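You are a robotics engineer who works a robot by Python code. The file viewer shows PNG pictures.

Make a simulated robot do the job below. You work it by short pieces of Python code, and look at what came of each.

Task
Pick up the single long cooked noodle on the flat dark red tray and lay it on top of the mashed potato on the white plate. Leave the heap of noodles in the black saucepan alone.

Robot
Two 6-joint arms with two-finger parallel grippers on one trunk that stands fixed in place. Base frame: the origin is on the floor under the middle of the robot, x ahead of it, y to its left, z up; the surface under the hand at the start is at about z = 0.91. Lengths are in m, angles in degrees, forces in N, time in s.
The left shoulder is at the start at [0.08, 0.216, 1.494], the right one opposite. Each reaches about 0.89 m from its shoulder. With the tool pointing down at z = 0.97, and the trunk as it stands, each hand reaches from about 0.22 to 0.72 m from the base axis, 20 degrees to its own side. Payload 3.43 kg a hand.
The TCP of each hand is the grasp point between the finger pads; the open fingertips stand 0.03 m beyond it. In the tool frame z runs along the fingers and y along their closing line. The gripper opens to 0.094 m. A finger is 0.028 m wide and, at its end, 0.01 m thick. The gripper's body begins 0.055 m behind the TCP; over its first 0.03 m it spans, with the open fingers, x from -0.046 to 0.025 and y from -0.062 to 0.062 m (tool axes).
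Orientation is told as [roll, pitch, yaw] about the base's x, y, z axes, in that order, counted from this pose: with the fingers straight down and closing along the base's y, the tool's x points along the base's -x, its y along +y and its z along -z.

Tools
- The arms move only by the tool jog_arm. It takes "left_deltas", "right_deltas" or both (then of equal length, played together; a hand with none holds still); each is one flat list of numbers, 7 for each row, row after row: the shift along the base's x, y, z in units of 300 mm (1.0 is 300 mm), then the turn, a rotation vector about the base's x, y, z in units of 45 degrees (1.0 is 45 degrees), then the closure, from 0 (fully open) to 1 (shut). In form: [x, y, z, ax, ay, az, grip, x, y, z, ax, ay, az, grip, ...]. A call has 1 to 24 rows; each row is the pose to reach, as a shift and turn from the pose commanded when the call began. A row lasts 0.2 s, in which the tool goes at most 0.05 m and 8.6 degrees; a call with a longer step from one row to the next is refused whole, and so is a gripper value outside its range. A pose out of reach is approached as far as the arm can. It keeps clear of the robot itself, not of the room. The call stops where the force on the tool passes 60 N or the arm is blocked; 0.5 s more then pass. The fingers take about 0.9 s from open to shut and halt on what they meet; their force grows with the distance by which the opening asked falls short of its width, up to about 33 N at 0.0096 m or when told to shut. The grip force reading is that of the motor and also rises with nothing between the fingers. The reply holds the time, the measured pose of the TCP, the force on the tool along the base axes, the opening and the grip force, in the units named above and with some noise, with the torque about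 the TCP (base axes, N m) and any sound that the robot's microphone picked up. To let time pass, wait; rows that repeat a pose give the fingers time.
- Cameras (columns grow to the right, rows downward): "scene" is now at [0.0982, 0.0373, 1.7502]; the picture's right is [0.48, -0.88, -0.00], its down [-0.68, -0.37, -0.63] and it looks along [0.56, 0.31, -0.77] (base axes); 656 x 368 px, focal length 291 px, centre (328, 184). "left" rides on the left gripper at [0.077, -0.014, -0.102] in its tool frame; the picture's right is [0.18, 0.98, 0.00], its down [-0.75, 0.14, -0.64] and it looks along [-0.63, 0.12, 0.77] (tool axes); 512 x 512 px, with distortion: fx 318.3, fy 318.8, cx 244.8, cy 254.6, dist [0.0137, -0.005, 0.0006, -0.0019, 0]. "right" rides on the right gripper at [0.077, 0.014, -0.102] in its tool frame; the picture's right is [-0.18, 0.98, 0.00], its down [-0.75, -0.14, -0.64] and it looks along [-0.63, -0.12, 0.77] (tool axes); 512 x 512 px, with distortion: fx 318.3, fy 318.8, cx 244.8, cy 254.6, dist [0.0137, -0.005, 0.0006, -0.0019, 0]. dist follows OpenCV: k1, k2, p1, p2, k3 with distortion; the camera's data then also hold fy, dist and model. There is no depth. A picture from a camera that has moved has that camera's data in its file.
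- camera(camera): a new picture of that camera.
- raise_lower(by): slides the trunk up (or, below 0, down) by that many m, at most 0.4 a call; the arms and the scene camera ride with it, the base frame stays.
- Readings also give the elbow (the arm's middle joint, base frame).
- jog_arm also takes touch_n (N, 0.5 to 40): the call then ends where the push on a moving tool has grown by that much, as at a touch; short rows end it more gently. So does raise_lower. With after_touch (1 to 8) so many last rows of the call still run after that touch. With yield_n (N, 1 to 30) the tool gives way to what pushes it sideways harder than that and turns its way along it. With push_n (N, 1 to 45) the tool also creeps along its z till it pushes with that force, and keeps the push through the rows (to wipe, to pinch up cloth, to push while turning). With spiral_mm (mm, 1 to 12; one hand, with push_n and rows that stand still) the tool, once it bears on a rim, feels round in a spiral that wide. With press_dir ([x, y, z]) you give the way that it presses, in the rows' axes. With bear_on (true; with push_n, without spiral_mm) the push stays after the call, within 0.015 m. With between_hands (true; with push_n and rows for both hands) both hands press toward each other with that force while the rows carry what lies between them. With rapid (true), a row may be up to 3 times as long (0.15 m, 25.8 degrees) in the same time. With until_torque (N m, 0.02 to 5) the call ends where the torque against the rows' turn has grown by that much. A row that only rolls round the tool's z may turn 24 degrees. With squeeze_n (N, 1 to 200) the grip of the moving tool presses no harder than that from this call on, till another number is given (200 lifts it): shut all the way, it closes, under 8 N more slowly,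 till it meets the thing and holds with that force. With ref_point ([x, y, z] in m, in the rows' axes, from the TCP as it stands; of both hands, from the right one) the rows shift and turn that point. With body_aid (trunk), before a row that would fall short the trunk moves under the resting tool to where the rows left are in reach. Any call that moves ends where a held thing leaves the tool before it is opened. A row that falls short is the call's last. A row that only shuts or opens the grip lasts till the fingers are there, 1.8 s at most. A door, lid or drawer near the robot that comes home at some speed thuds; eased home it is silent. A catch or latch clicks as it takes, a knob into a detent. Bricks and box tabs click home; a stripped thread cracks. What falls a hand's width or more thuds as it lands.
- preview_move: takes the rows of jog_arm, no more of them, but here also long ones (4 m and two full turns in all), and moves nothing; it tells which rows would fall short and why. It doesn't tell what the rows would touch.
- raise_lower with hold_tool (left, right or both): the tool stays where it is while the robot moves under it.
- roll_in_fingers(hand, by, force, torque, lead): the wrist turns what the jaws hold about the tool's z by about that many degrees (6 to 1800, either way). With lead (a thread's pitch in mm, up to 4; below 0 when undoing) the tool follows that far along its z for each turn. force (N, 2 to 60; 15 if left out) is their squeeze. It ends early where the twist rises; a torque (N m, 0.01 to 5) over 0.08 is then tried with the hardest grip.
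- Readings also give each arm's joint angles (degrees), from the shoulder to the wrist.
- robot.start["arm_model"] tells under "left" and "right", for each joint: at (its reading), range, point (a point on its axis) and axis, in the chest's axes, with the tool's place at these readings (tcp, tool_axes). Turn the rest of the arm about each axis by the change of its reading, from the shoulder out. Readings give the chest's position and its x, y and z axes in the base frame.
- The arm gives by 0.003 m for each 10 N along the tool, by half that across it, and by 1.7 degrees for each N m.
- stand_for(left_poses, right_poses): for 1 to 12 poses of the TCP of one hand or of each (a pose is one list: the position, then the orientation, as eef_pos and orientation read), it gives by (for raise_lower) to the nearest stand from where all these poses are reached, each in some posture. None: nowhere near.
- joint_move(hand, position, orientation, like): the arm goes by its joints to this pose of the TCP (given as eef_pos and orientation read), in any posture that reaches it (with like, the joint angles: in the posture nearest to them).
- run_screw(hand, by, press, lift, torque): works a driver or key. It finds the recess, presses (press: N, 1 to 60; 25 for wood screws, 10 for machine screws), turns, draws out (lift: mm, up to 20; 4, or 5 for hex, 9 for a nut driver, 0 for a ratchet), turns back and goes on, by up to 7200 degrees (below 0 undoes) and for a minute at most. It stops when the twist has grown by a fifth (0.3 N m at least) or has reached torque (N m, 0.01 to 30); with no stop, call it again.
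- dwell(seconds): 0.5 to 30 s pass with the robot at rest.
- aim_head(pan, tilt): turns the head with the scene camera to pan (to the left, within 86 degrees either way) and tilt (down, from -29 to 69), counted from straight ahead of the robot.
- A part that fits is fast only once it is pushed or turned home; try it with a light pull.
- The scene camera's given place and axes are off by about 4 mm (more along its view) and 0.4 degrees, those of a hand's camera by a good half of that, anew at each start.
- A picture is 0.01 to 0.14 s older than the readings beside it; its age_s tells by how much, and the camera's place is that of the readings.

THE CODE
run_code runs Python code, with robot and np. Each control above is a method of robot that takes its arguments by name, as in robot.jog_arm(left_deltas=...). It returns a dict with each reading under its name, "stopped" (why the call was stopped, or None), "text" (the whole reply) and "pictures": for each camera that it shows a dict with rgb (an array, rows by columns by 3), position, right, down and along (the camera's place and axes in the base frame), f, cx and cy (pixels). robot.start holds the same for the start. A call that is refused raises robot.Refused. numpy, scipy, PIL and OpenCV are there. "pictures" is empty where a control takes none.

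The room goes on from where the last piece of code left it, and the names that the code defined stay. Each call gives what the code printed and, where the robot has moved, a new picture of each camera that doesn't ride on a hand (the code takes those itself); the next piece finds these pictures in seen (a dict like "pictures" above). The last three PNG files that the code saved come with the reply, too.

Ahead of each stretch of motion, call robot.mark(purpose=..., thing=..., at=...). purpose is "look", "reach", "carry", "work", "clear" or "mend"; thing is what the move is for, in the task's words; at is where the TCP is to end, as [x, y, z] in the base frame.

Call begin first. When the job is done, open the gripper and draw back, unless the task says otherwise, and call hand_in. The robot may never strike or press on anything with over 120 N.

Request:
begin()

```text
The code runs in /workdir/runs/start0.
clock: 0.0
left_eef_pos: [0.6825, 0.2145, 1.1537]
left_orientation: [0.1, 0.0, 0.0]
left_wrist_force: [0.5, 0.0, 0.3]
left_ft_torque: [-0.02, -0.02, -0.02]
left_grip_width: 0.0941
left_grasp_force: 0.0
left_joint angles: [0.0, 47.7, 0.0, 63.8, 0.0, -111.5, 0.0]
left_elbow: [0.3719, 0.2171, 1.278]
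right_eef_pos: [0.5981, -0.1522, 1.0902]
right_orientation: [0.0, -0.1, 0.0]
right_wrist_force: [-0.1, 0.5, -0.5]
right_ft_torque: [0.01, 0.0, 0.0]
right_grip_width: 0.0941
right_grasp_force: 0.1
right_joint angles: [-6.9, 30.5, 0.0, 83.5, 0.0, -114.0, 6.9]
right_elbow: [0.2922, -0.1883, 1.1987]
trunk travel left (down, up): [-0.825, 0.015]
chest position: [0.0009, 0.0004, 1.4934]
chest axes: [[1.0, 0.0002, -0.0003], [-0.0002, 1.0, 0.0], [0.0003, 0.0, 1.0]]
head pan, tilt: [28.8, 50.7]
at 0 s; pictures: scene
```

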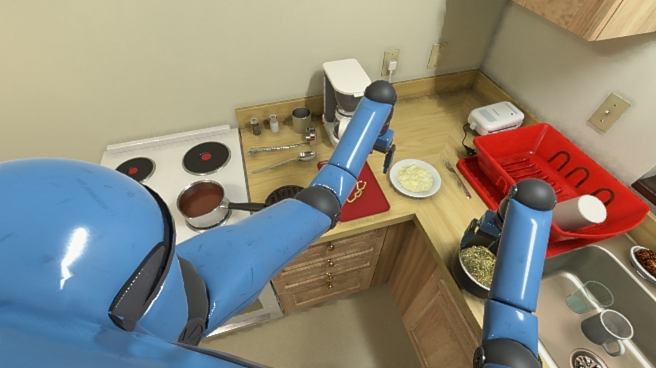

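```python
from PIL import Image
import cv2
def save(p,name,scale=1,crop=None):
    im=Image.fromarray(p['rgb'])
    if crop: im=im.crop(crop)
    im=im.resize((int(im.width*scale),int(im.height*scale)),Image.LANCZOS); im.save(name)
P={}
for c in ['scene','left','right']:
    r=robot.camera(camera=c); P[c]=r['pictures'][c]
    print({k:v for k,v in P[c].items() if k!='rgb'})
save(P['scene'],'s.png',5,(280,120,500,260))
save(P['left'],'l.png',2);save(P['right'],'r.png',2)
print(robot.start['arm_model'])
```

```text
{'position': array([0.0982, 0.0373, 1.7502]), 'right': array([ 4.825e-01, -8.759e-01, -1.000e-04]), 'down': array([-0.6776, -0.3731, -0.6338]), 'along': array([ 0.5551,  0.3059, -0.7735]), 'f': 290.9, 'cx': 328.0, 'cy': 184.0, 'age_s': 0.04}
{'position': array([0.6077, 0.2017, 1.255 ]), 'right': array([-0.1855,  0.9827,  0.001 ]), 'down': array([0.7527, 0.1415, 0.643 ]), 'along': array([ 0.6318,  0.12  , -0.7658]), 'f': 318.3, 'cx': 244.8, 'cy': 254.6, 'fy': 318.8, 'dist': array([ 0.0137, -0.005 ,  0.0006, -0.0019,  0.    ]), 'model': 'radial', 'age_s': 0.043}
{'position': array([ 0.5201, -0.1377,  1.1926]), 'right': array([ 0.183 ,  0.9831, -0.0015]), 'down': array([ 0.7543, -0.1393,  0.6416]), 'along': array([ 0.6305, -0.1185, -0.7671]), 'f': 318.3, 'cx': 244.8, 'cy': 254.6, 'fy': 318.8, 'dist': array([ 0.0137, -0.005 ,  0.0006, -0.0019,  0.    ]), 'model': 'radial', 'age_s': 0.026}
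{'left': {'at': [0.01, 47.7, 0.0, 63.77, 0.01, -111.48, 0.03], 'range': [[-107.0, 107.0], [-66.0, 124.0], [0.0, 0.0], [2.0, 147.0], [-164.0, 164.0], [-115.0, 115.0], [-172.0, 172.0]], 'point': [[0.0795, 0.2156, 0.1021], [0.0795, 0.2156, 0.0002], [0.16, 0.2156, -0.0729], [0.3726, 0.2157, -0.2162], [0.4807, 0.2157, -0.2134], [0.6816, 0.2157, -0.1343], [0.6816, 0.2157, -0.2043]], 'axis': [[-0.0003, 0.0, 1.0], [0.0001, -1.0, 0.0], [0.0, 0.0, 0.0], [0.0001, -1.0, 0.0], [-0.9305, -0.0001, -0.3663], [0.0001, -1.0, 0.0002], [-0.0002, 0.0002, 1.0]], 'slides': [False, False, False, False, False, False, False], 'tcp': [0.6817, 0.2157, -0.3393], 'tool_axes': [[-1.0, -0.0006, -0.0002], [-0.0006, 1.0, -0.0002], [0.0002, -0.0002, -1.0]]}, 'right': {'at': [-6.93, 30.53, 0.0, 83.52, 0.0, -114.05, 6.92], 'range': [[-107.0, 107.0], [-66.0, 124.0], [0.0, 0.0], [2.0, 147.0], [-164.0, 164.0], [-115.0, 115.0], [-172.0, 172.0]], 'point': [[0.0795, -0.2156, 0.1021], [0.0795, -0.2156, 0.0002], [0.1344, -0.209, -0.0934], [0.294, -0.1896, -0.2931], [0.4011, -0.1766, -0.2854], [0.5969, -0.1528, -0.1974], [0.5969, -0.1528, -0.2674]], 'axis': [[0.0003, 0.0, -1.0], [0.1206, -0.9927, 0.0], [0.0, 0.0, 0.0], [0.1206, -0.9927, 0.0], [0.9064, 0.1101, 0.4078], [0.1205, -0.9927, 0.0001], [0.0003, -0.0001, -1.0]], 'slides': [False, False, False, False, False, False, False], 'tcp': [0.5969, -0.1528, -0.4024], 'tool_axes': [[-1.0, -0.0001, -0.0003], [-0.0001, 1.0, -0.0001], [0.0003, -0.0001, -1.0]]}}
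at 0 s; pictures: s.png, l.png, r.png
```

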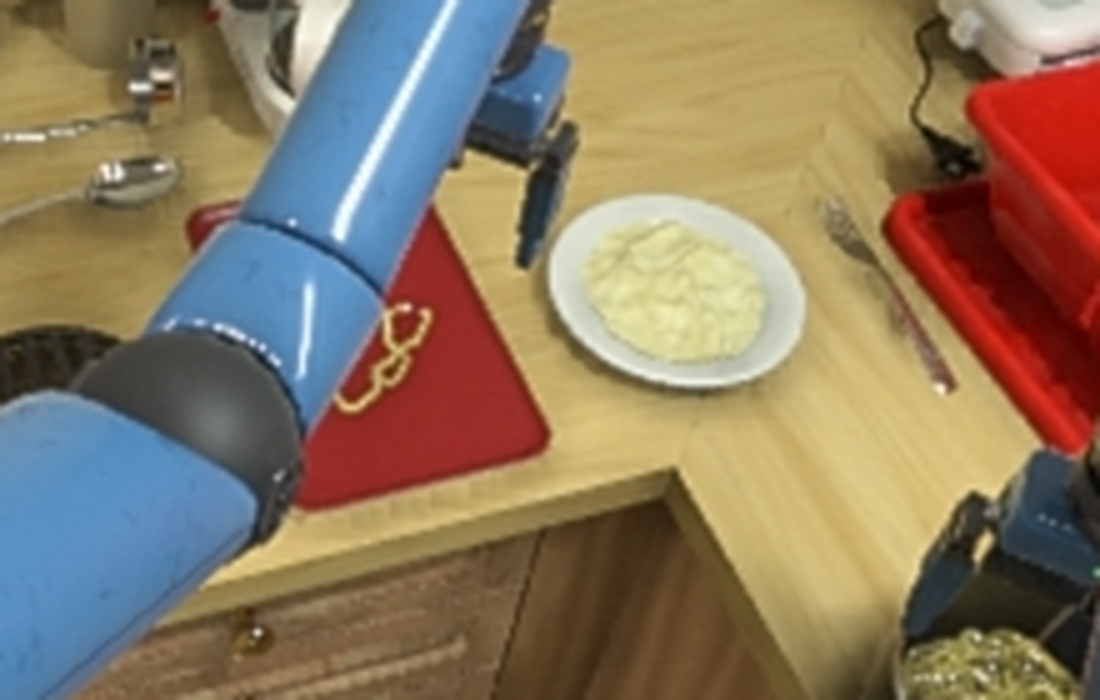

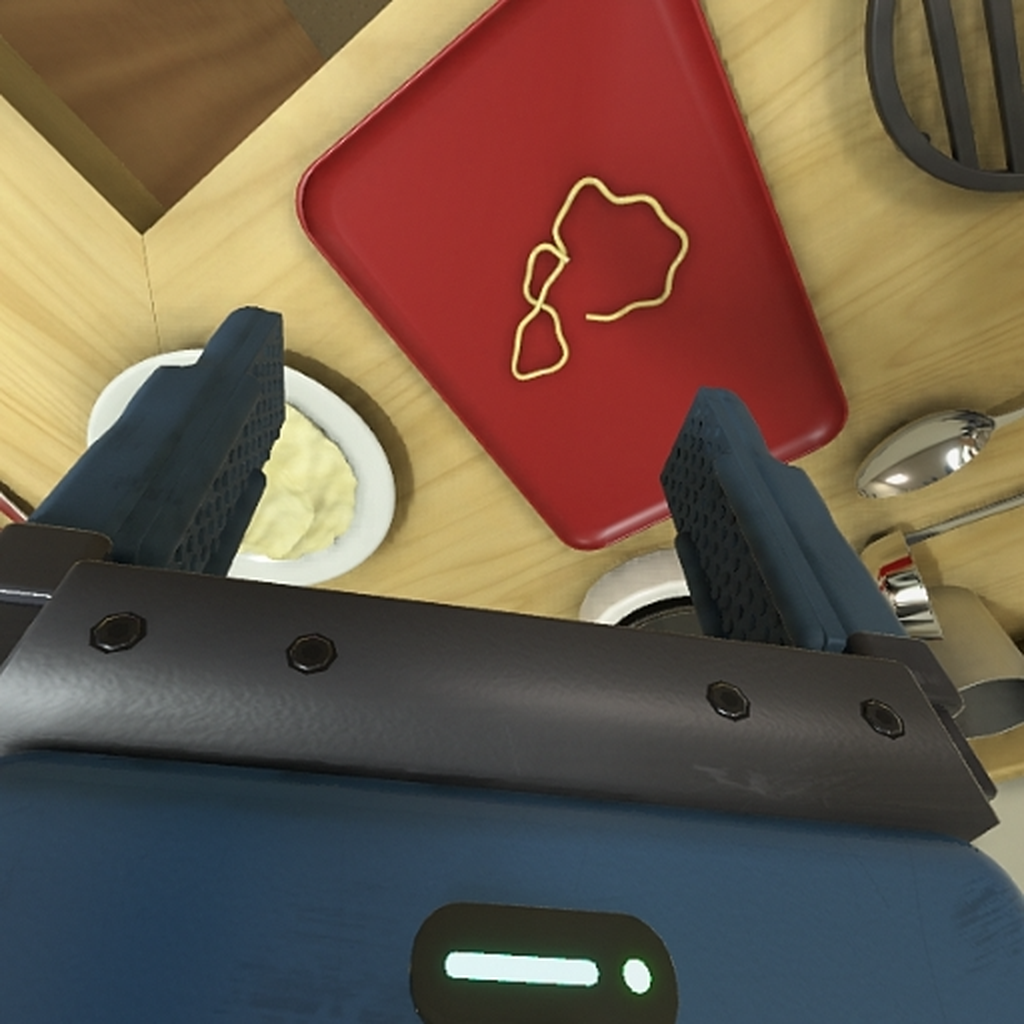

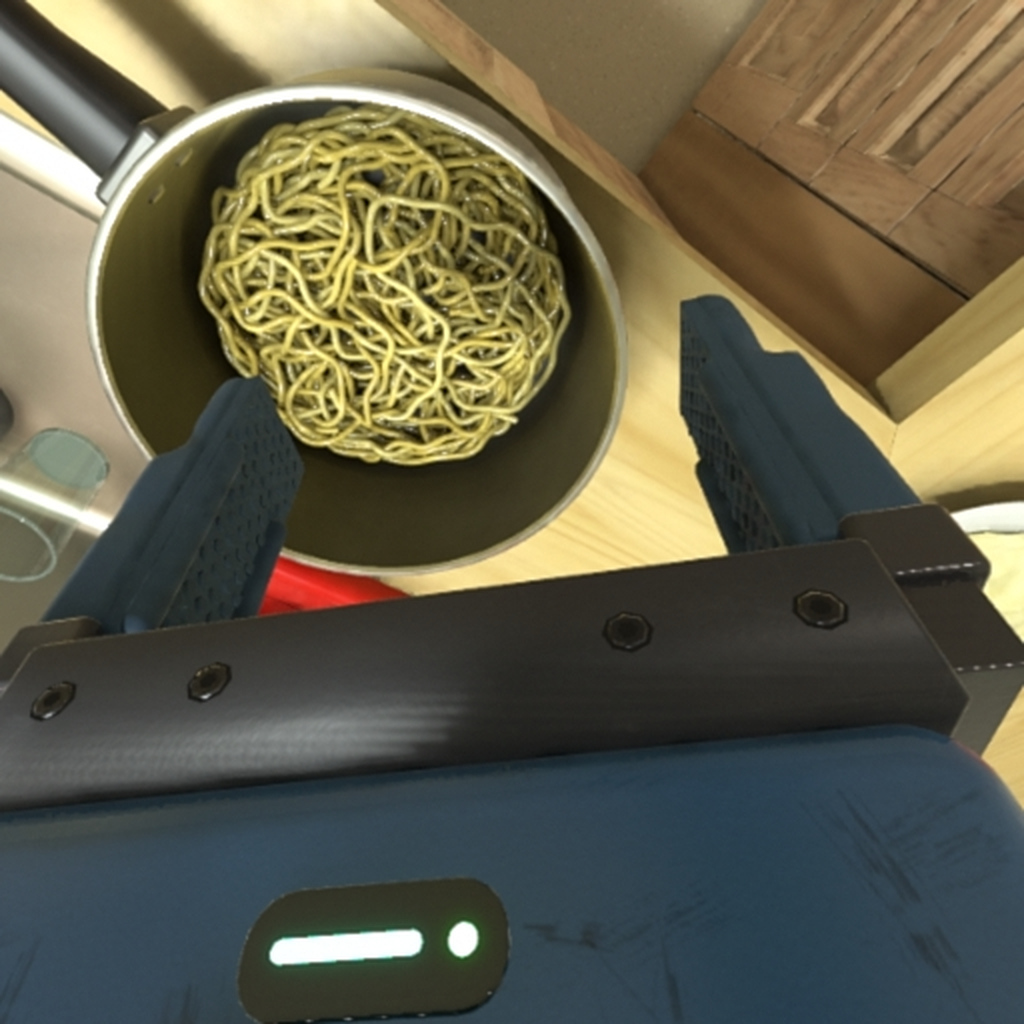

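```python
def ray(p,u,v):
    if 'dist' in p:
        K=np.array([[p['f'],0,p['cx']],[0,p['fy'],p['cy']],[0,0,1]])
        x,y=cv2.undistortPoints(np.array([[[u,v]]],float),K,np.array(p['dist']))[0,0]
    else: x,y=(u-p['cx'])/p['f'],(v-p['cy'])/p['f']
    d=p['along']+x*p['right']+y*p['down']; return d/np.linalg.norm(d)
def onz(p,u,v,z):
    d=ray(p,u,v); return p['position']+d*(z-p['position'][2])/d[2]
def proj(p,X):
    d=np.array(X)-p['position']; c=np.array([d@p['right'],d@p['down'],d@p['along']])
    if 'dist' in p:
        K=np.array([[p['f'],0,p['cx']],[0,p['fy'],p['cy']],[0,0,1]])
        return cv2.projectPoints(c[None],np.zeros(3),np.zeros(3),K,np.array(p['dist']))[0][0,0]
    return np.array([p['cx']+p['f']*c[0]/c[2],p['cy']+p['f']*c[1]/c[2]])
def tri(obs):
    A=np.zeros((3,3));b=np.zeros(3)
    for p,u,v in obs:
        d=ray(p,u,v);M=np.eye(3)-np.outer(d,d);A+=M;b+=M@p['position']
    X=np.linalg.solve(A,b)
    return X.round(4),[np.round(proj(p,X)-[u,v],1) for p,u,v in obs]
np.set_printoptions(suppress=True,precision=4)
S,L,Rr=P['scene'],P['left'],P['right']
sc=lambda u,v:(S,280+u/5,120+v/5)
lf=lambda u,v:(L,u/2,v/2)
print('counter corner',tri([sc(675,467),lf(144,234),(Rr,895/2,425/2)]))
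print('tray corner',tri([sc(548,445),lf(298,190)]))
print('noodle bend',tri([sc(346,409),lf(590,181)]))
print('noodle bend2',tri([sc(427,312),lf(520,377)]))
print('noodle cross',tri([sc(400,352),lf(539,305)]))
save(L,'l.png',8,(240,75,360,205))
save(S,'s.png',12,(380,150,450,205))
save(L,'l2.png',6,(35,160,210,305))
```

```text
counter corner (array([0.7441, 0.043 , 0.898 ]), [array([ 0.5, -0.8]), array([ 1.6, -3.1]), array([-0.8,  0.4])])
tray corner (array([0.7051, 0.1258, 0.9127]), [array([ 0.3, -0.1]), array([ 1. , -0.7])])
noodle bend (array([0.6796, 0.2694, 0.8896]), [array([0., 0.]), array([0.2, 0. ])])
noodle bend2 (array([0.8073, 0.2605, 0.8708]), [array([-0., -0.]), array([-0.1,  0. ])])
noodle cross (array([0.7523, 0.2595, 0.8819]), [array([-0.1, -0. ]), array([-0.2,  0. ])])
at 0 s; pictures: l.png, s.png, l2.png
```

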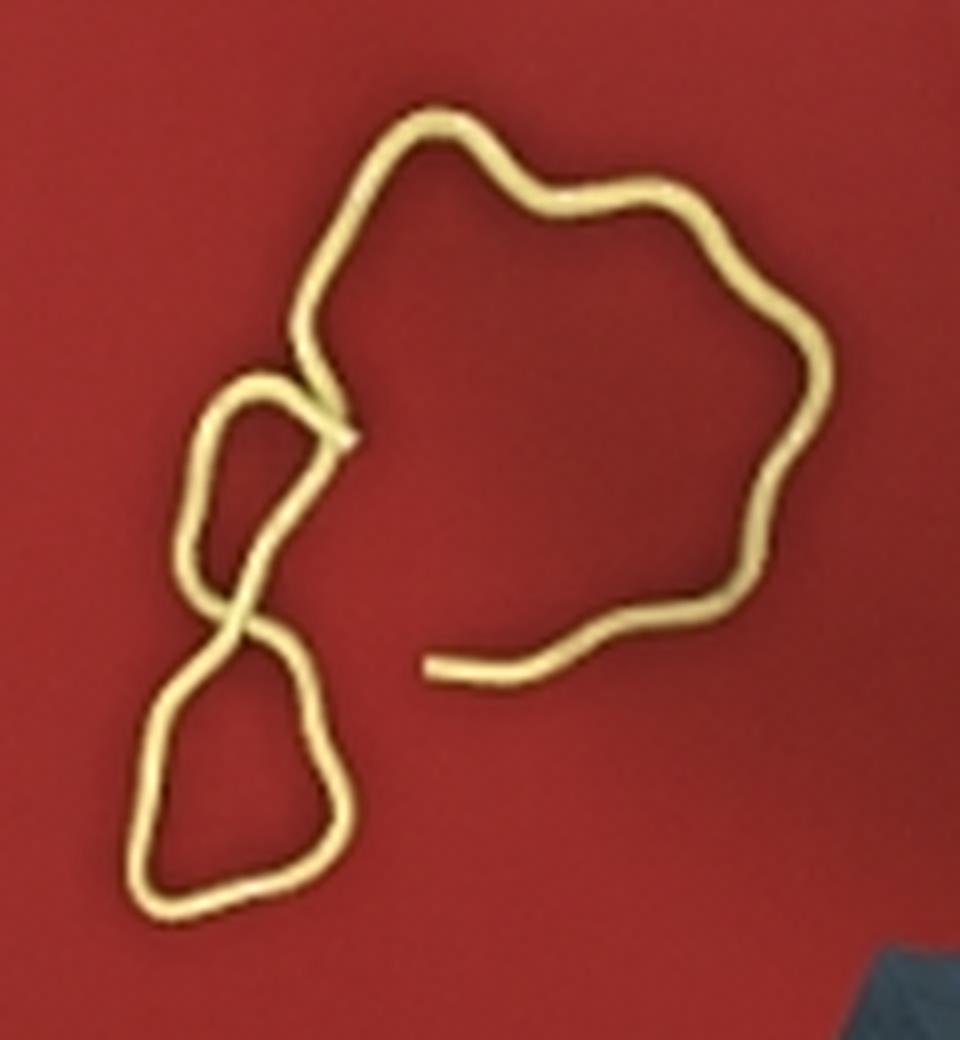

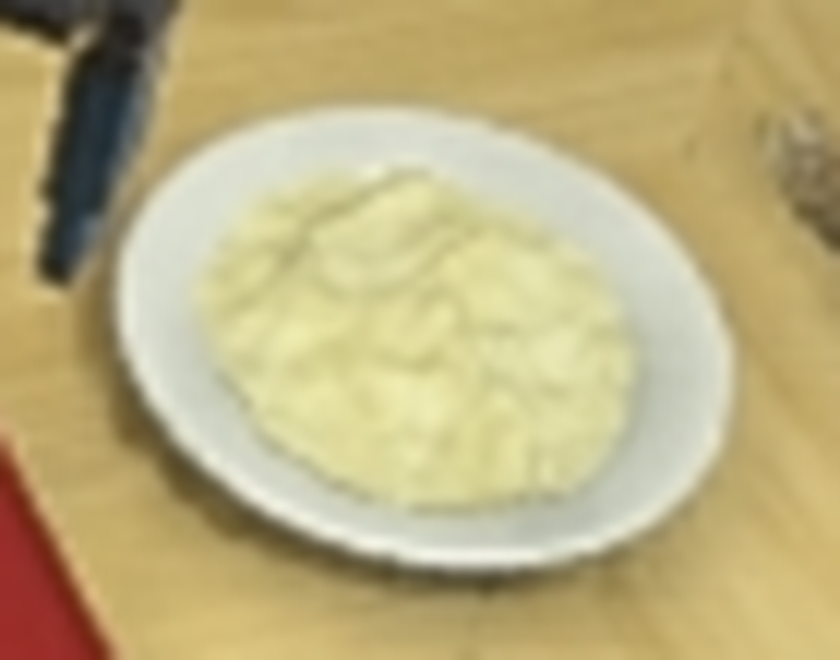

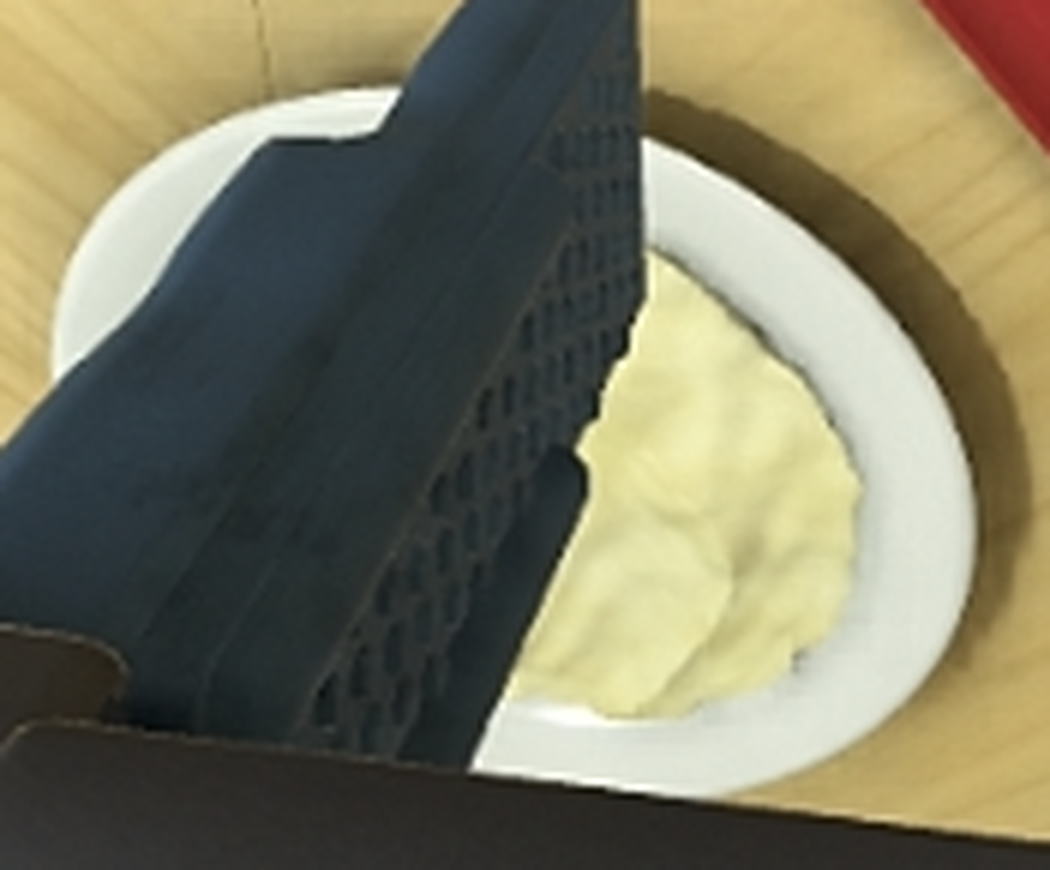

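```python
pts=[(425,666),(470,670),(520,673),(560,657),(610,625),(660,614),(720,608),(750,575),(760,520),(775,470),(810,420),(822,370),(805,325),(750,290),(715,240),(690,205),(650,190),(600,198),(550,203),(515,180),(475,137),(435,122),(400,140),(360,200),(320,270),(300,325),(318,380),(335,420),(328,465),(295,510),(262,550),(243,600),(225,645),(175,690),(157,730),(150,800),(138,870),(150,902),(175,910),(240,892),(300,875),(335,845),(343,805),(318,740),(305,680),(285,643),(240,617),(200,597),(185,555),(198,480),(210,420),(235,393),(268,385),(305,408),(355,440)]
uv=np.array([(240+(u+.5)/8-.5,75+(v+.5)/8-.5) for u,v in pts])
N=np.array([onz(L,u,v,0.91) for u,v in uv])
s=np.r_[0,np.cumsum(np.linalg.norm(np.diff(N,axis=0),axis=1))]
for i in range(len(N)): print(i,pts[i],N[i][:2],round(s[i],3))
from scipy.optimize import least_squares
rimS=[(380+(u+.5)/12-.5,150+(v+.5)/12-.5) for u,v in [(115,300),(150,205),(250,128),(380,104),(520,135),(650,215),(735,360),(700,470),(600,545),(470,566),(330,533),(190,440)]]
rimL=[(35+(u+.5)/6-.5,160+(v+.5)/6-.5) for u,v in [(52,350),(80,255),(170,155),(280,103),(390,86),(660,142),(800,230),(910,360),(975,520),(940,650),(850,742),(730,792)]]
rimR=[(960/2,511/2),(1000/2,503/2)]
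def res(x):
    o=[]
    for p,rim in((S,rimS),(L,rimL)):
        for u,v in rim: o.append(np.linalg.norm(onz(p,u,v,x[2])[:2]-x[:2])-x[3])
    return o
f=least_squares(res,[.85,.05,.93,.09]);print(f.x,np.round(f.fun,4))
for u,v in rimR: print(np.linalg.norm(onz(Rr,u,v,f.x[2])[:2]-f.x[:2]))
potS=[(380+(u+.5)/12-.5,150+(v+.5)/12-.5) for u,v in [(197,295),(250,205),(330,170),(420,168),(580,240),(638,360),(590,480),(460,510),(330,475),(235,385)]]
for z in(.915,.925,.935):
    Q=np.array([onz(S,u,v,z) for u,v in potS]);print(z,Q.min(0),Q.max(0))
print(tri([lf(144,234),(Rr,895/2,425/2)]))
```

```text
0 (425, 666) [0.7425 0.2825] 0.0
1 (470, 670) [0.7419 0.2889] 0.006
2 (520, 673) [0.741 0.296] 0.014
3 (560, 657) [0.7377 0.3008] 0.019
4 (610, 625) [0.732  0.3062] 0.027
5 (660, 614) [0.7292 0.3125] 0.034
6 (720, 608) [0.7269 0.3204] 0.042
7 (750, 575) [0.7217 0.3229] 0.048
8 (760, 520) [0.7143 0.3214] 0.056
9 (775, 470) [0.7076 0.321 ] 0.062
10 (810, 420) [0.7005 0.3231] 0.07
11 (822, 370) [0.6942 0.3223] 0.076
12 (805, 325) [0.6893 0.318 ] 0.083
13 (750, 290) [0.6866 0.3095] 0.092
14 (715, 240) [0.6817 0.3029] 0.1
15 (690, 205) [0.6784 0.2984] 0.105
16 (650, 190) [0.6777 0.2929] 0.111
17 (600, 198) [0.6797 0.287 ] 0.117
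18 (550, 203) [0.6814 0.281 ] 0.123
19 (515, 180) [0.6797 0.2759] 0.129
20 (475, 137) [0.6759 0.2696] 0.136
21 (435, 122) [0.6752 0.2642] 0.142
22 (400, 140) [0.678  0.2605] 0.146
23 (360, 200) [0.6855 0.2575] 0.154
24 (320, 270) [0.6945 0.2546] 0.164
25 (300, 325) [0.7014 0.2538] 0.171
26 (318, 380) [0.7076 0.2578] 0.178
27 (335, 420) [0.7121 0.2613] 0.184
28 (328, 465) [0.718  0.2619] 0.19
29 (295, 510) [0.7246 0.2591] 0.197
30 (262, 550) [0.7308 0.256 ] 0.204
31 (243, 600) [0.738  0.2551] 0.211
32 (225, 645) [0.7448 0.2541] 0.218
33 (175, 690) [0.7525 0.2486] 0.227
34 (157, 730) [0.7588 0.2474] 0.234
35 (150, 800) [0.7696 0.2487] 0.245
36 (138, 870) [0.7809 0.2493] 0.256
37 (150, 902) [0.7857 0.2522] 0.262
38 (175, 910) [0.7863 0.2562] 0.266
39 (240, 892) [0.7816 0.2651] 0.276
40 (300, 875) [0.7772 0.2732] 0.285
41 (335, 845) [0.7715 0.2771] 0.292
42 (343, 805) [0.7651 0.2766] 0.298
43 (318, 740) [0.756  0.2705] 0.309
44 (305, 680) [0.7476 0.2664] 0.318
45 (285, 643) [0.7429 0.2623] 0.325
46 (240, 617) [0.7405 0.2552] 0.332
47 (200, 597) [0.7387 0.2491] 0.339
48 (185, 555) [0.7334 0.2458] 0.345
49 (198, 480) [0.7232 0.2453] 0.355
50 (210, 420) [0.7152 0.2451] 0.363
51 (235, 393) [0.7112 0.2475] 0.368
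52 (268, 385) [0.7095 0.2515] 0.372
53 (305, 408) [0.7114 0.257 ] 0.378
54 (355, 440) [0.7142 0.2646] 0.386
[0.8854 0.0953 0.9227 0.0942] [ 0.0042  0.     -0.0014 -0.0014 -0.004  -0.0046 -0.0015 -0.0013  0.0017
  0.0038  0.003   0.0025  0.0038  0.0013 -0.0008 -0.0015 -0.002  -0.0034
 -0.0043 -0.0052 -0.0007  0.001   0.0038  0.0069]
0.09707622938052125
0.09725179453466928
0.915 [0.8159 0.0326 0.915 ] [0.9533 0.1638 0.915 ]
0.925 [0.8073 0.0326 0.925 ] [0.943  0.1623 0.925 ]
0.935 [0.7987 0.0327 0.935 ] [0.9328 0.1608 0.935 ]
(array([0.7449, 0.0427, 0.8998]), [array([ 0.7, -1.9]), array([-0.5,  1.9])])
at 0 s; pictures: none, as the robot has not moved
```

```python
from scipy.spatial.transform import Rotation as Ro, Slerp
def Rof(o): return Ro.from_euler('xyz',o,degrees=True)
def tcp_from_tip(tip,o): return np.array(tip)-Rof(o).apply([0,0,-0.03])
# finger outline
for (u,v) in [(283,313),(285,420),(265,470),(270,320),(250,350)]:
    d=ray(L,u/2,v/2); t=(0.2145-0.047-L['position'][1])/d[1]; print('f-',L['position']+t*d-[0.6825,0.2145,1.1537])
for (u,v) in [(699,391),(660,478),(677,533),(712,440)]:
    d=ray(L,u/2,v/2); t=(0.2145+0.047-L['position'][1])/d[1]; print('f+',L['position']+t*d-[0.6825,0.2145,1.1537])
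o=[0,-50,-9]
poses=[[0.695,0.256,0.935,0,0,-10]]+[list(tcp_from_tip(t,o))+o for t in ([0.72,0.256,1.19],[0.875,0.097,1.19],[0.91,0.097,1.06],[0.875,0.097,0.95],[0.85,0.097,0.95])]
print(robot.stand_for(left_poses=[[float(a) for a in p] for p in poses])['text'])
def rows(p0,o0,way):
    out=[]
    for p,R,g in way:
        R=R if isinstance(R,Ro) else Rof(R)
        out+=list((np.array(p)-p0)/0.3)+list((R*Rof(o0).inv()).as_rotvec(degrees=True)/45)+[g]
    return [float(a) for a in out]
def line(p0,o0,p1,o1,g0,g1,n,ease=True):
    sl=Slerp([0,1],Ro.concatenate([Rof(o0),Rof(o1)]));w=[]
    for i in range(1,n+1):
        t=i/n; t=(t*t*(3-2*t)) if ease else t
        w.append((np.array(p0)+(np.array(p1)-np.array(p0))*t,sl(t),g0+(g1-g0)*t))
    return w
rp0=np.array([0.5981,-0.1522,1.0902]); lp0=np.array([0.6825,0.2145,1.1537])
rw=line(rp0,[0,0,0],[0.62,-0.15,1.275],[0,-42,45],0,0,12)
lw=line(lp0,[0,0,0],[0.695,0.256,1.16],[0,0,-10],0.7,0.7,12)
print(robot.preview_move(left_deltas=rows(lp0,[0,0,0],lw),right_deltas=rows(rp0,[0,0,0],rw))['text'])
print('coffee maker base',onz(L,300,300,0.92),onz(L,330,277,0.92),onz(S,333,143,0.91))
save(S,'s.png',2)
```

```text
f- [-0.0094 -0.047  -0.0355]
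f- [ 0.0186 -0.047  -0.0351]
f- [ 0.0203 -0.047  -0.0164]
f- [-0.0124 -0.047  -0.0249]
f- [-0.0128 -0.047  -0.0105]
f+ [-0.013   0.047  -0.0255]
f+ [ 0.0119  0.047  -0.0254]
f+ [ 0.0125  0.047  -0.0056]
f+ [-0.01    0.047  -0.0102]
by: None
every row is in reach
coffee maker base [0.9589 0.3561 0.92  ] [0.903  0.3845 0.92  ] [0.9074 0.4591 0.91  ]
at 0 s; pictures: scene, s.png
```

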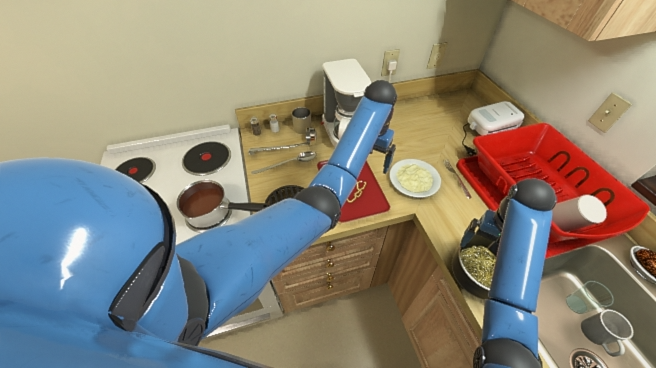

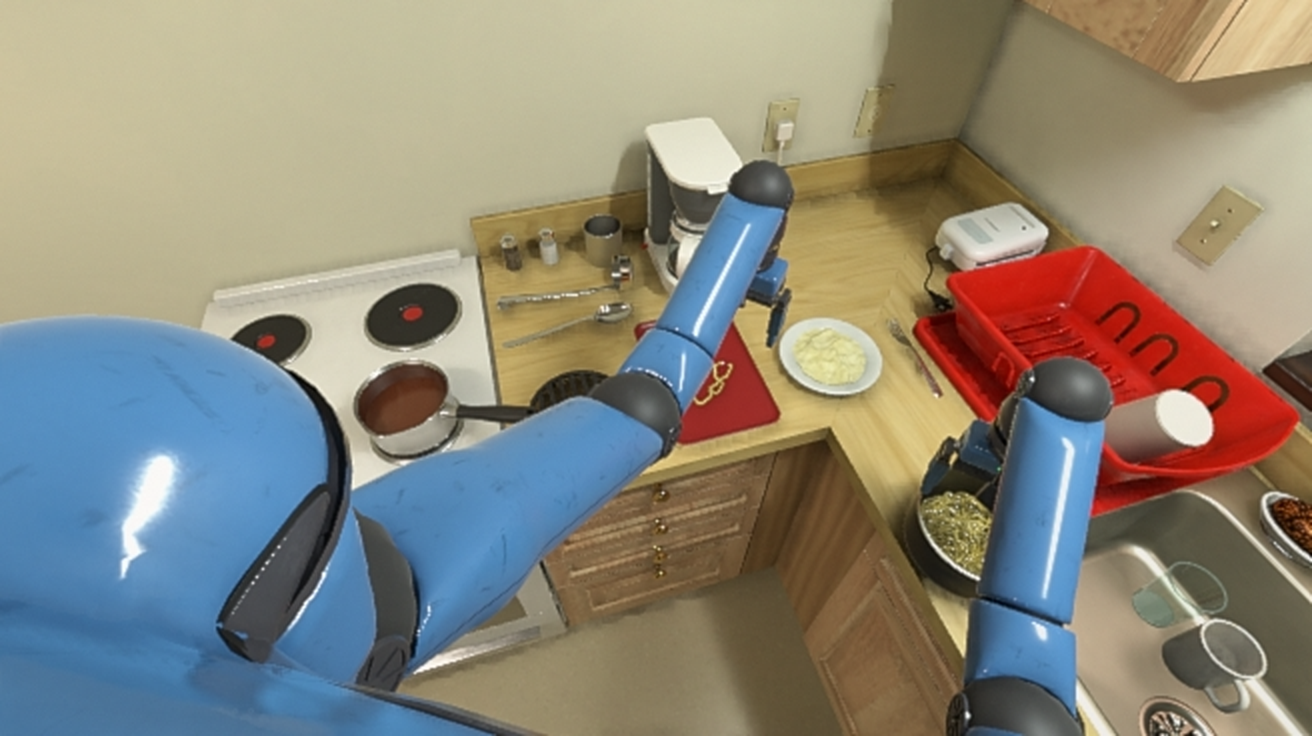

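```python
for p in poses:
    print(np.round(p,3),robot.stand_for(left_poses=[[float(a) for a in p]])['text'])
AM=robot.start['arm_model']
T0=np.diag([-1.,1,-1])
def fk(hand,q,chest):
    m=AM[hand];R=np.eye(3);t=np.zeros(3);pts=[]
    for i in range(7):
        a=np.array(m['axis'][i]);c=np.array(m['point'][i]);pts.append(R@c+t+chest)
        if not a.any(): continue
        Ri=Ro.from_rotvec(a/np.linalg.norm(a)*np.radians(q[i]-m['at'][i])).as_matrix()
        t=t+R@(c-Ri@c);R=R@Ri
    return R@np.array(m['tcp'])+t+chest,R@np.array(m['tool_axes']).T,np.array(pts)
def ik(hand,p,o,dz,q0=None):
    m=AM[hand];idx=[0,1,3,4,5,6];chest=np.array([0.0009,0.0004,1.4934+dz])
    Rt=(o if isinstance(o,Ro) else Rof(o)).as_matrix()@T0
    def f(x):
        q=np.zeros(7);q[idx]=x;pp,R,_=fk(hand,q,chest)
        return np.r_[pp-p,0.3*Ro.from_matrix(R@Rt.T).as_rotvec()]
    rg=np.array(m['range'])[idx];x0=np.array(m['at'] if q0 is None else q0)[idx]
    r=least_squares(f,np.clip(x0,rg[:,0]+.1,rg[:,1]-.1),bounds=(rg[:,0],rg[:,1]),gtol=1e-12);q=np.zeros(7);q[idx]=r.x
    return q,np.linalg.norm(r.fun),fk(hand,q,chest)[2]
for dz in(-.16,-.2,-.24):
    print(dz)
    for p in poses:
        q,e,pt=ik('left',np.array(p[:3]),p[3:],dz);print(q.round(0),round(e,4),pt[3].round(2))
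q,e,pt=ik('right',np.array([0.62,-0.15,1.275]),[0,-42,45],0);print(q,e,pt)
```

```text
[  0.695   0.256   0.935   0.      0.    -10.   ] by: -0.2
[  0.697   0.26    1.209   0.    -50.     -9.   ] by: 0.0
[  0.852   0.101   1.209   0.    -50.     -9.   ] by: -0.1
[  0.887   0.101   1.079   0.    -50.     -9.   ] by: None
[  0.852   0.101   0.969   0.    -50.     -9.   ] by: -0.4
[  0.827   0.101   0.969   0.    -50.     -9.   ] by: -0.4
-0.16
[   4.   49.    0.   51.   -0. -100.  -14.] 0.0 [0.38 0.24 1.12]
[   8.   42.    0.  107.   13. -100.   -9.] 0.0 [0.35 0.26 1.09]
[ -8.  62.   0.  61.   0. -73.  -1.] 0.0 [0.41 0.17 1.2 ]
[ -8.  62.   0.  36.   1. -49.  -1.] 0.0 [0.42 0.17 1.2 ]
[ -8.  51.   0.  39.   1. -41.  -1.] 0.0 [0.38 0.17 1.14]
[ -9.  44.   0.  53.   0. -47.  -0.] 0.0 [0.36 0.17 1.1 ]
-0.2
[   4.   50.    0.   56.   -0. -106.  -14.] 0.0 [0.38 0.24 1.09]
[   8.   47.    0.  106.   14. -104.   -8.] 0.0 [0.37 0.26 1.07]
[ -8.  66.   0.  60.   0. -77.  -1.] 0.0 [0.42 0.17 1.18]
[ -8.  64.   0.  41.   1. -55.  -1.] 0.0 [0.42 0.17 1.17]
[ -8.  51.   0.  47.   1. -48.  -1.] 0.0 [0.38 0.17 1.09]
[ -9.  45.   0.  59.   0. -54.  -0.] 0.0 [0.36 0.17 1.06]
-0.24
[   4.   52.    0.   60.   -0. -112.  -14.] 0.0 [0.39 0.24 1.06]
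[   8.   52.    0.  105.   14. -108.   -7.] 0.0 [0.39 0.26 1.06]
[ -8.  71.   0.  59.   0. -79.  -0.] 0.0 [0.43 0.16 1.17]
[ -8.  66.   0.  43.   1. -59.  -1.] 0.0 [0.42 0.17 1.14]
[ -8.  51.   0.  53.   1. -55.  -1.] 0.0 [0.38 0.17 1.06]
[ -9.  46.   0.  63.   0. -60.  -0.] 0.0 [0.36 0.17 1.03]
[   4.1039   30.8186    0.      110.7807   32.1553 -108.0929  -29.5899] 2.5206272236734564e-16 [[ 0.0804 -0.2152  1.5955]
 [ 0.0804 -0.2152  1.4936]
 [ 0.136  -0.2193  1.4003]
 [ 0.2974 -0.2308  1.2014]
 [ 0.3892 -0.2374  1.2581]
 [ 0.5231 -0.247   1.4274]
 [ 0.5562 -0.2139  1.3754]]
at 0 s; pictures: scene
```

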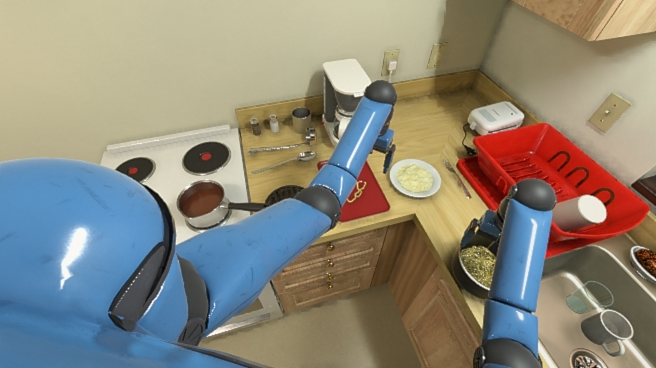

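```python
w=[(np.array(p[:3])+[0,0,0.2],p[3:],0.7) for p in poses]
print(robot.preview_move(left_deltas=rows(lp0,[0,0,0],w))['text'])
rim=[(88,310),(130,180),(230,100),(340,88),(480,120),(580,220),(627,360),(590,480),(480,555),(380,572),(150,460)]
for z in(.97,1.0,1.02):
    Q=np.array([onz(Rr,u/2,v/2,z) for u,v in rim]);print(z,Q.min(0),Q.max(0),'handle',onz(Rr,60,65,z),onz(Rr,0,12,z+.01), 'scene rim',onz(S,459,250,z),onz(S,487,288,z))
print('counter edge',onz(S,450,280,.9),onz(S,477,330,.9))
for p,o in(([0.68,-0.13,1.30],[0,-40,42]),([0.70,-0.15,1.31],[0,-35,50]),([0.70,-0.15,1.31],[0,-32,55])):
    q,e,pt=ik('right',np.array(p),o,0);print(q.round(0),round(e,4),pt[3:6]-[0,0,.2])
```

```text
every row is in reach
0.97 [ 0.5344 -0.3093  0.97  ] [ 0.733 -0.107  0.97 ] handle [ 0.5357 -0.2546  0.97  ] [ 0.5071 -0.2669  0.98  ] scene rim [ 0.6244 -0.11    0.97  ] [ 0.548  -0.2016  0.97  ]
1.0 [ 0.5325 -0.2862  1.    ] [ 0.7043 -0.1112  1.    ] handle [ 0.5336 -0.2388  1.    ] [ 0.5089 -0.2487  1.01  ] scene rim [ 0.6041 -0.1043  1.    ] [ 0.5307 -0.1924  1.    ]
1.02 [ 0.5312 -0.2708  1.02  ] [ 0.6852 -0.1139  1.02  ] handle [ 0.5322 -0.2283  1.02  ] [ 0.5101 -0.2365  1.03  ] scene rim [ 0.5906 -0.1006  1.02  ] [ 0.5192 -0.1863  1.02  ]
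counter edge [ 0.5601 -0.1224  0.9   ] [ 0.4581 -0.2197  0.9   ]
[   0.   41.    0.   98.   27. -105.  -27.] 0.0 [[ 0.3447 -0.2168  1.0429]
 [ 0.4395 -0.2174  1.0949]
 [ 0.5821 -0.2182  1.2571]]
[   3.   48.    0.   87.   29. -110.  -37.] 0.0 [[ 0.3744 -0.2287  1.0789]
 [ 0.4722 -0.2332  1.1249]
 [ 0.6245 -0.2401  1.278 ]]
[   2.   50.    0.   83.   29. -112.  -41.] 0.0 [[ 0.3829 -0.2281  1.091 ]
 [ 0.4818 -0.2324  1.1346]
 [ 0.6377 -0.239   1.2839]]
at 0 s; pictures: scene
```

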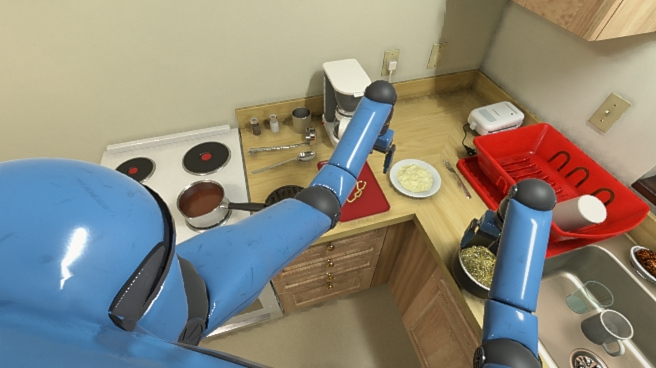

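```python
rp1=np.array([0.72,-0.15,1.345]);ro1=[0,-40,48]
q,e,pt=ik('right',rp1,ro1,0);print(q.round(0),round(e,4),pt[3:6]-[0,0,.18])
lp1=np.array([0.695,0.256,1.1537]);lo1=[0,0,-10]
rw=line(rp0,[0,0,0],rp1,ro1,0,0,12)
lw=line(lp0,[0,0,0],lp1,lo1,0.3,0.7,12)
pv=robot.preview_move(left_deltas=rows(lp0,[0,0,0],lw),right_deltas=rows(rp0,[0,0,0],rw))['text'];print(pv)
if 'every row' in pv:
    robot.mark(purpose='reach',thing='single long cooked noodle',at=[0.695,0.256,0.935])
    r=robot.jog_arm(left_deltas=rows(lp0,[0,0,0],lw),right_deltas=rows(rp0,[0,0,0],rw));print(r['text'])
    L1=robot.camera(camera='left')['pictures']['left'];R1=robot.camera(camera='right')['pictures']['right']
    save(L1,'l.png',2);save(R1,'r.png',2)
```

```text
[   3.   52.    0.   85.   32. -106.  -34.] 0.0 [[ 0.3867 -0.2334  1.1173]
 [ 0.4834 -0.2392  1.1655]
 [ 0.6319 -0.2479  1.3221]]
every row is in reach
clock: 2.8
left_eef_pos: [0.6955, 0.2584, 1.1549]
left_orientation: [0.1, -0.1, -10.0]
left_wrist_force: [-0.2, -0.2, 0.2]
left_ft_torque: [0.01, 0.0, -0.01]
left_grip_width: 0.0279
left_grasp_force: 0.1
left_joint angles: [3.9, 50.4, 0.0, 58.6, -0.1, -108.9, -13.9]
left_elbow: [0.3815, 0.2342, 1.2931]
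right_eef_pos: [0.7205, -0.1501, 1.3456]
right_orientation: [0.3, -39.8, 47.7]
right_wrist_force: [0.2, -0.3, -0.3]
right_ft_torque: [0.03, 0.02, 0.0]
right_grip_width: 0.0941
right_grasp_force: 0.1
right_joint angles: [3.4, 51.7, 0.0, 84.7, 31.5, -106.4, -33.9]
right_elbow: [0.3868, -0.2358, 1.2987]
left joints allow a turn about the tool's z of: [150.0, -180.0]
right joints allow a turn about the tool's z of: [200.0, -130.0]
trunk travel left (down, up): [-0.825, 0.015]
chest position: [0.0009, 0.0004, 1.4934]
chest axes: [[1.0, 0.0, -0.0004], [0.0, 1.0, 0.0], [0.0004, 0.0, 1.0]]
head pan, tilt: [28.8, 50.7]
at 3 s; pictures: scene, l.png, r.png
```

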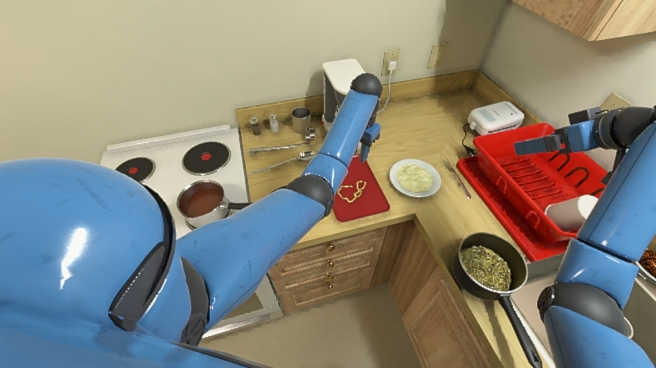

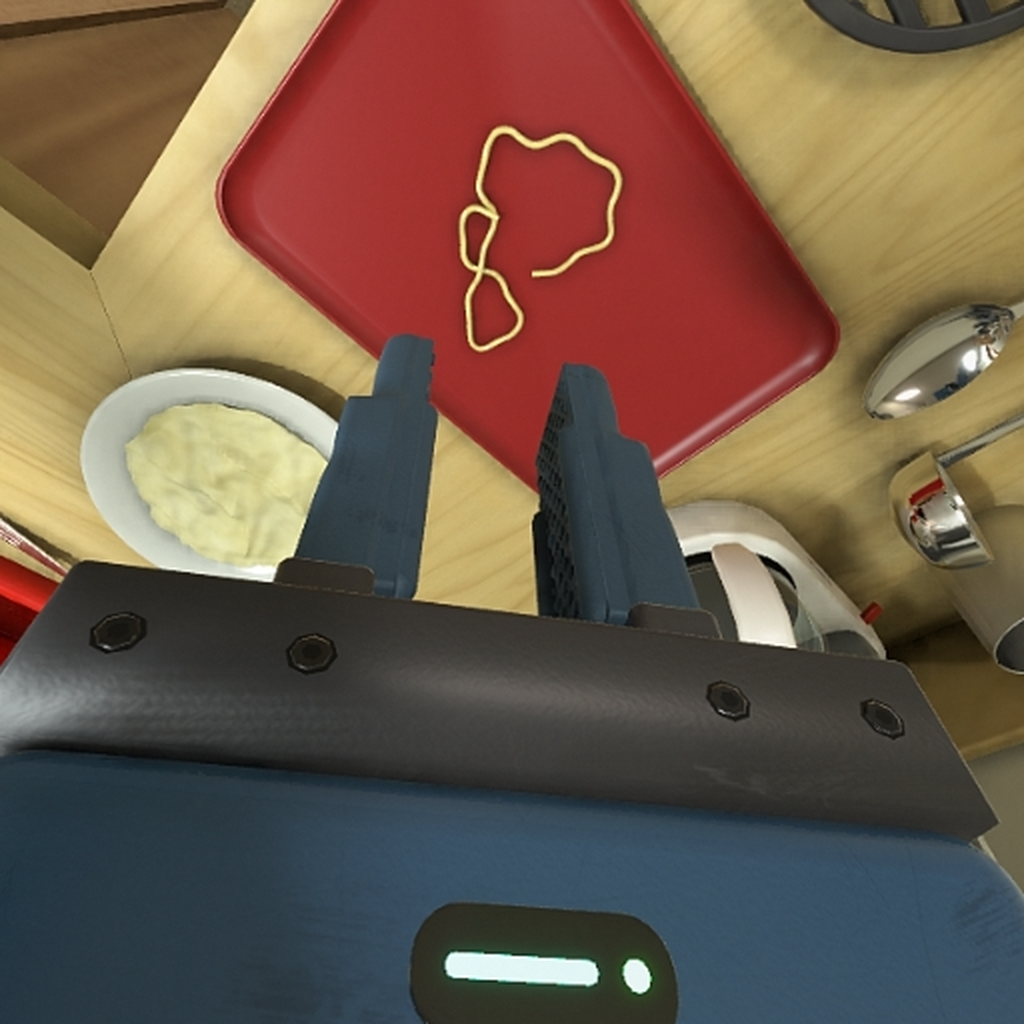

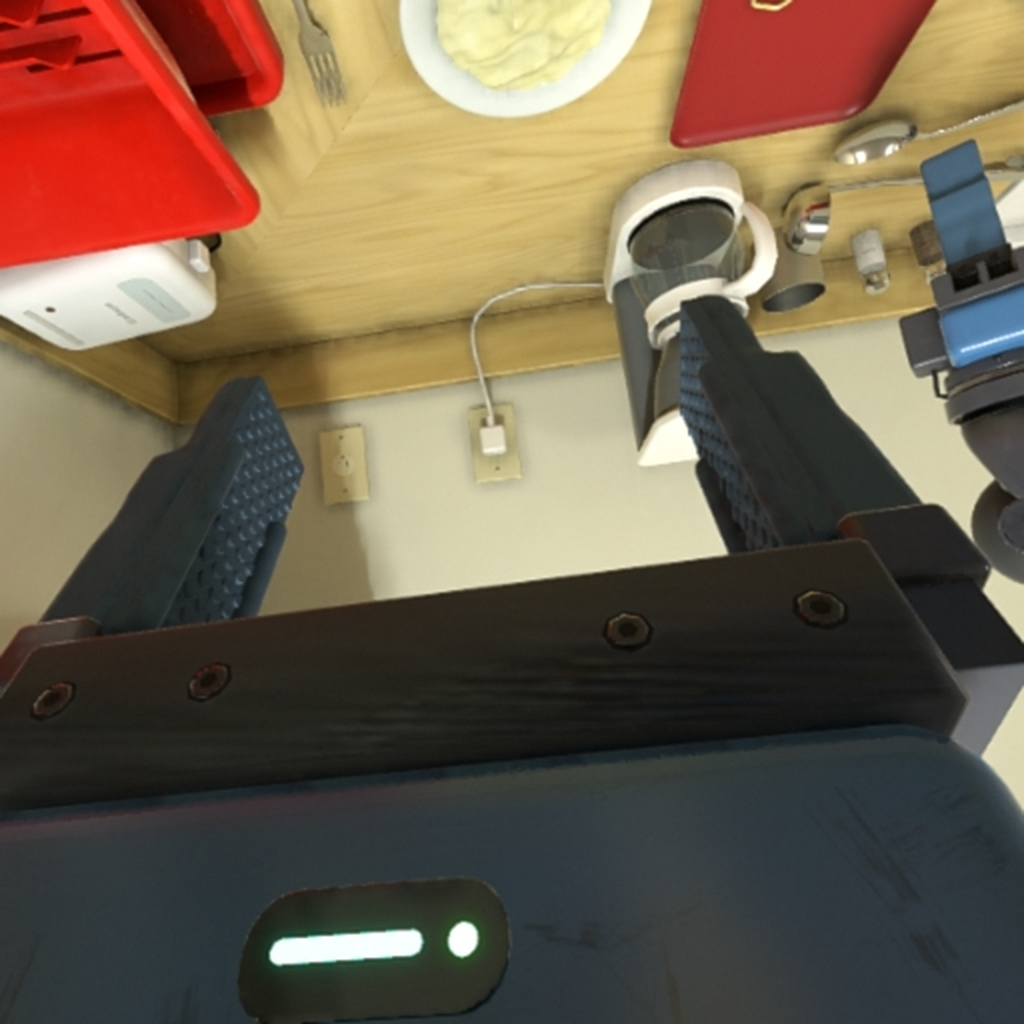

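```python
print(tri([lf(586,317),(L1,533/2,273/2)]),tri([lf(520,378),(L1,481/2,349/2),(R1,757/2,6/2)]))
r=robot.raise_lower(by=-0.18);print(r['text'])
def snap():
    return [robot.camera(camera=c)['pictures'][c] for c in('scene','left','right')]
S2,L2,R2=snap()
save(L2,'l.png',2);save(R2,'r.png',2)
```

```text
(array([0.735 , 0.2793, 0.9269]), [array([ 0.6, -1.3]), array([-0.3,  1.5])]) (array([0.7847, 0.2533, 0.9103]), [array([-0.6, -2.1]), array([0.6, 0.7]), array([-0.6,  1.2])])
clock: 5.6
left_eef_pos: [0.6942, 0.2565, 0.9761]
left_orientation: [0.1, -0.1, -10.0]
left_wrist_force: [0.7, 0.3, -0.3]
left_ft_torque: [0.02, 0.0, 0.01]
left_grip_width: 0.0279
left_grasp_force: 0.1
left_joint angles: [3.8, 50.3, 0.0, 58.8, -0.1, -109.0, -13.9]
left_elbow: [0.3832, 0.2353, 1.1107]
right_eef_pos: [0.7199, -0.15, 1.1666]
right_orientation: [0.2, -39.9, 47.7]
right_wrist_force: [-0.9, -0.2, -0.8]
right_ft_torque: [0.04, -0.01, 0.02]
right_grip_width: 0.0941
right_grasp_force: 0.1
right_joint angles: [3.3, 51.7, 0.0, 84.7, 31.4, -106.3, -33.8]
right_elbow: [0.3879, -0.2329, 1.1218]
trunk travel left (down, up): [-0.645, 0.195]
chest position: [-0.0004, -0.0003, 1.3135]
chest axes: [[1.0, 0.0, 0.0], [0.0, 1.0, 0.0], [0.0, 0.0, 1.0]]
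head pan, tilt: [28.8, 50.7]
at 6 s; pictures: scene, l.png, r.png
```

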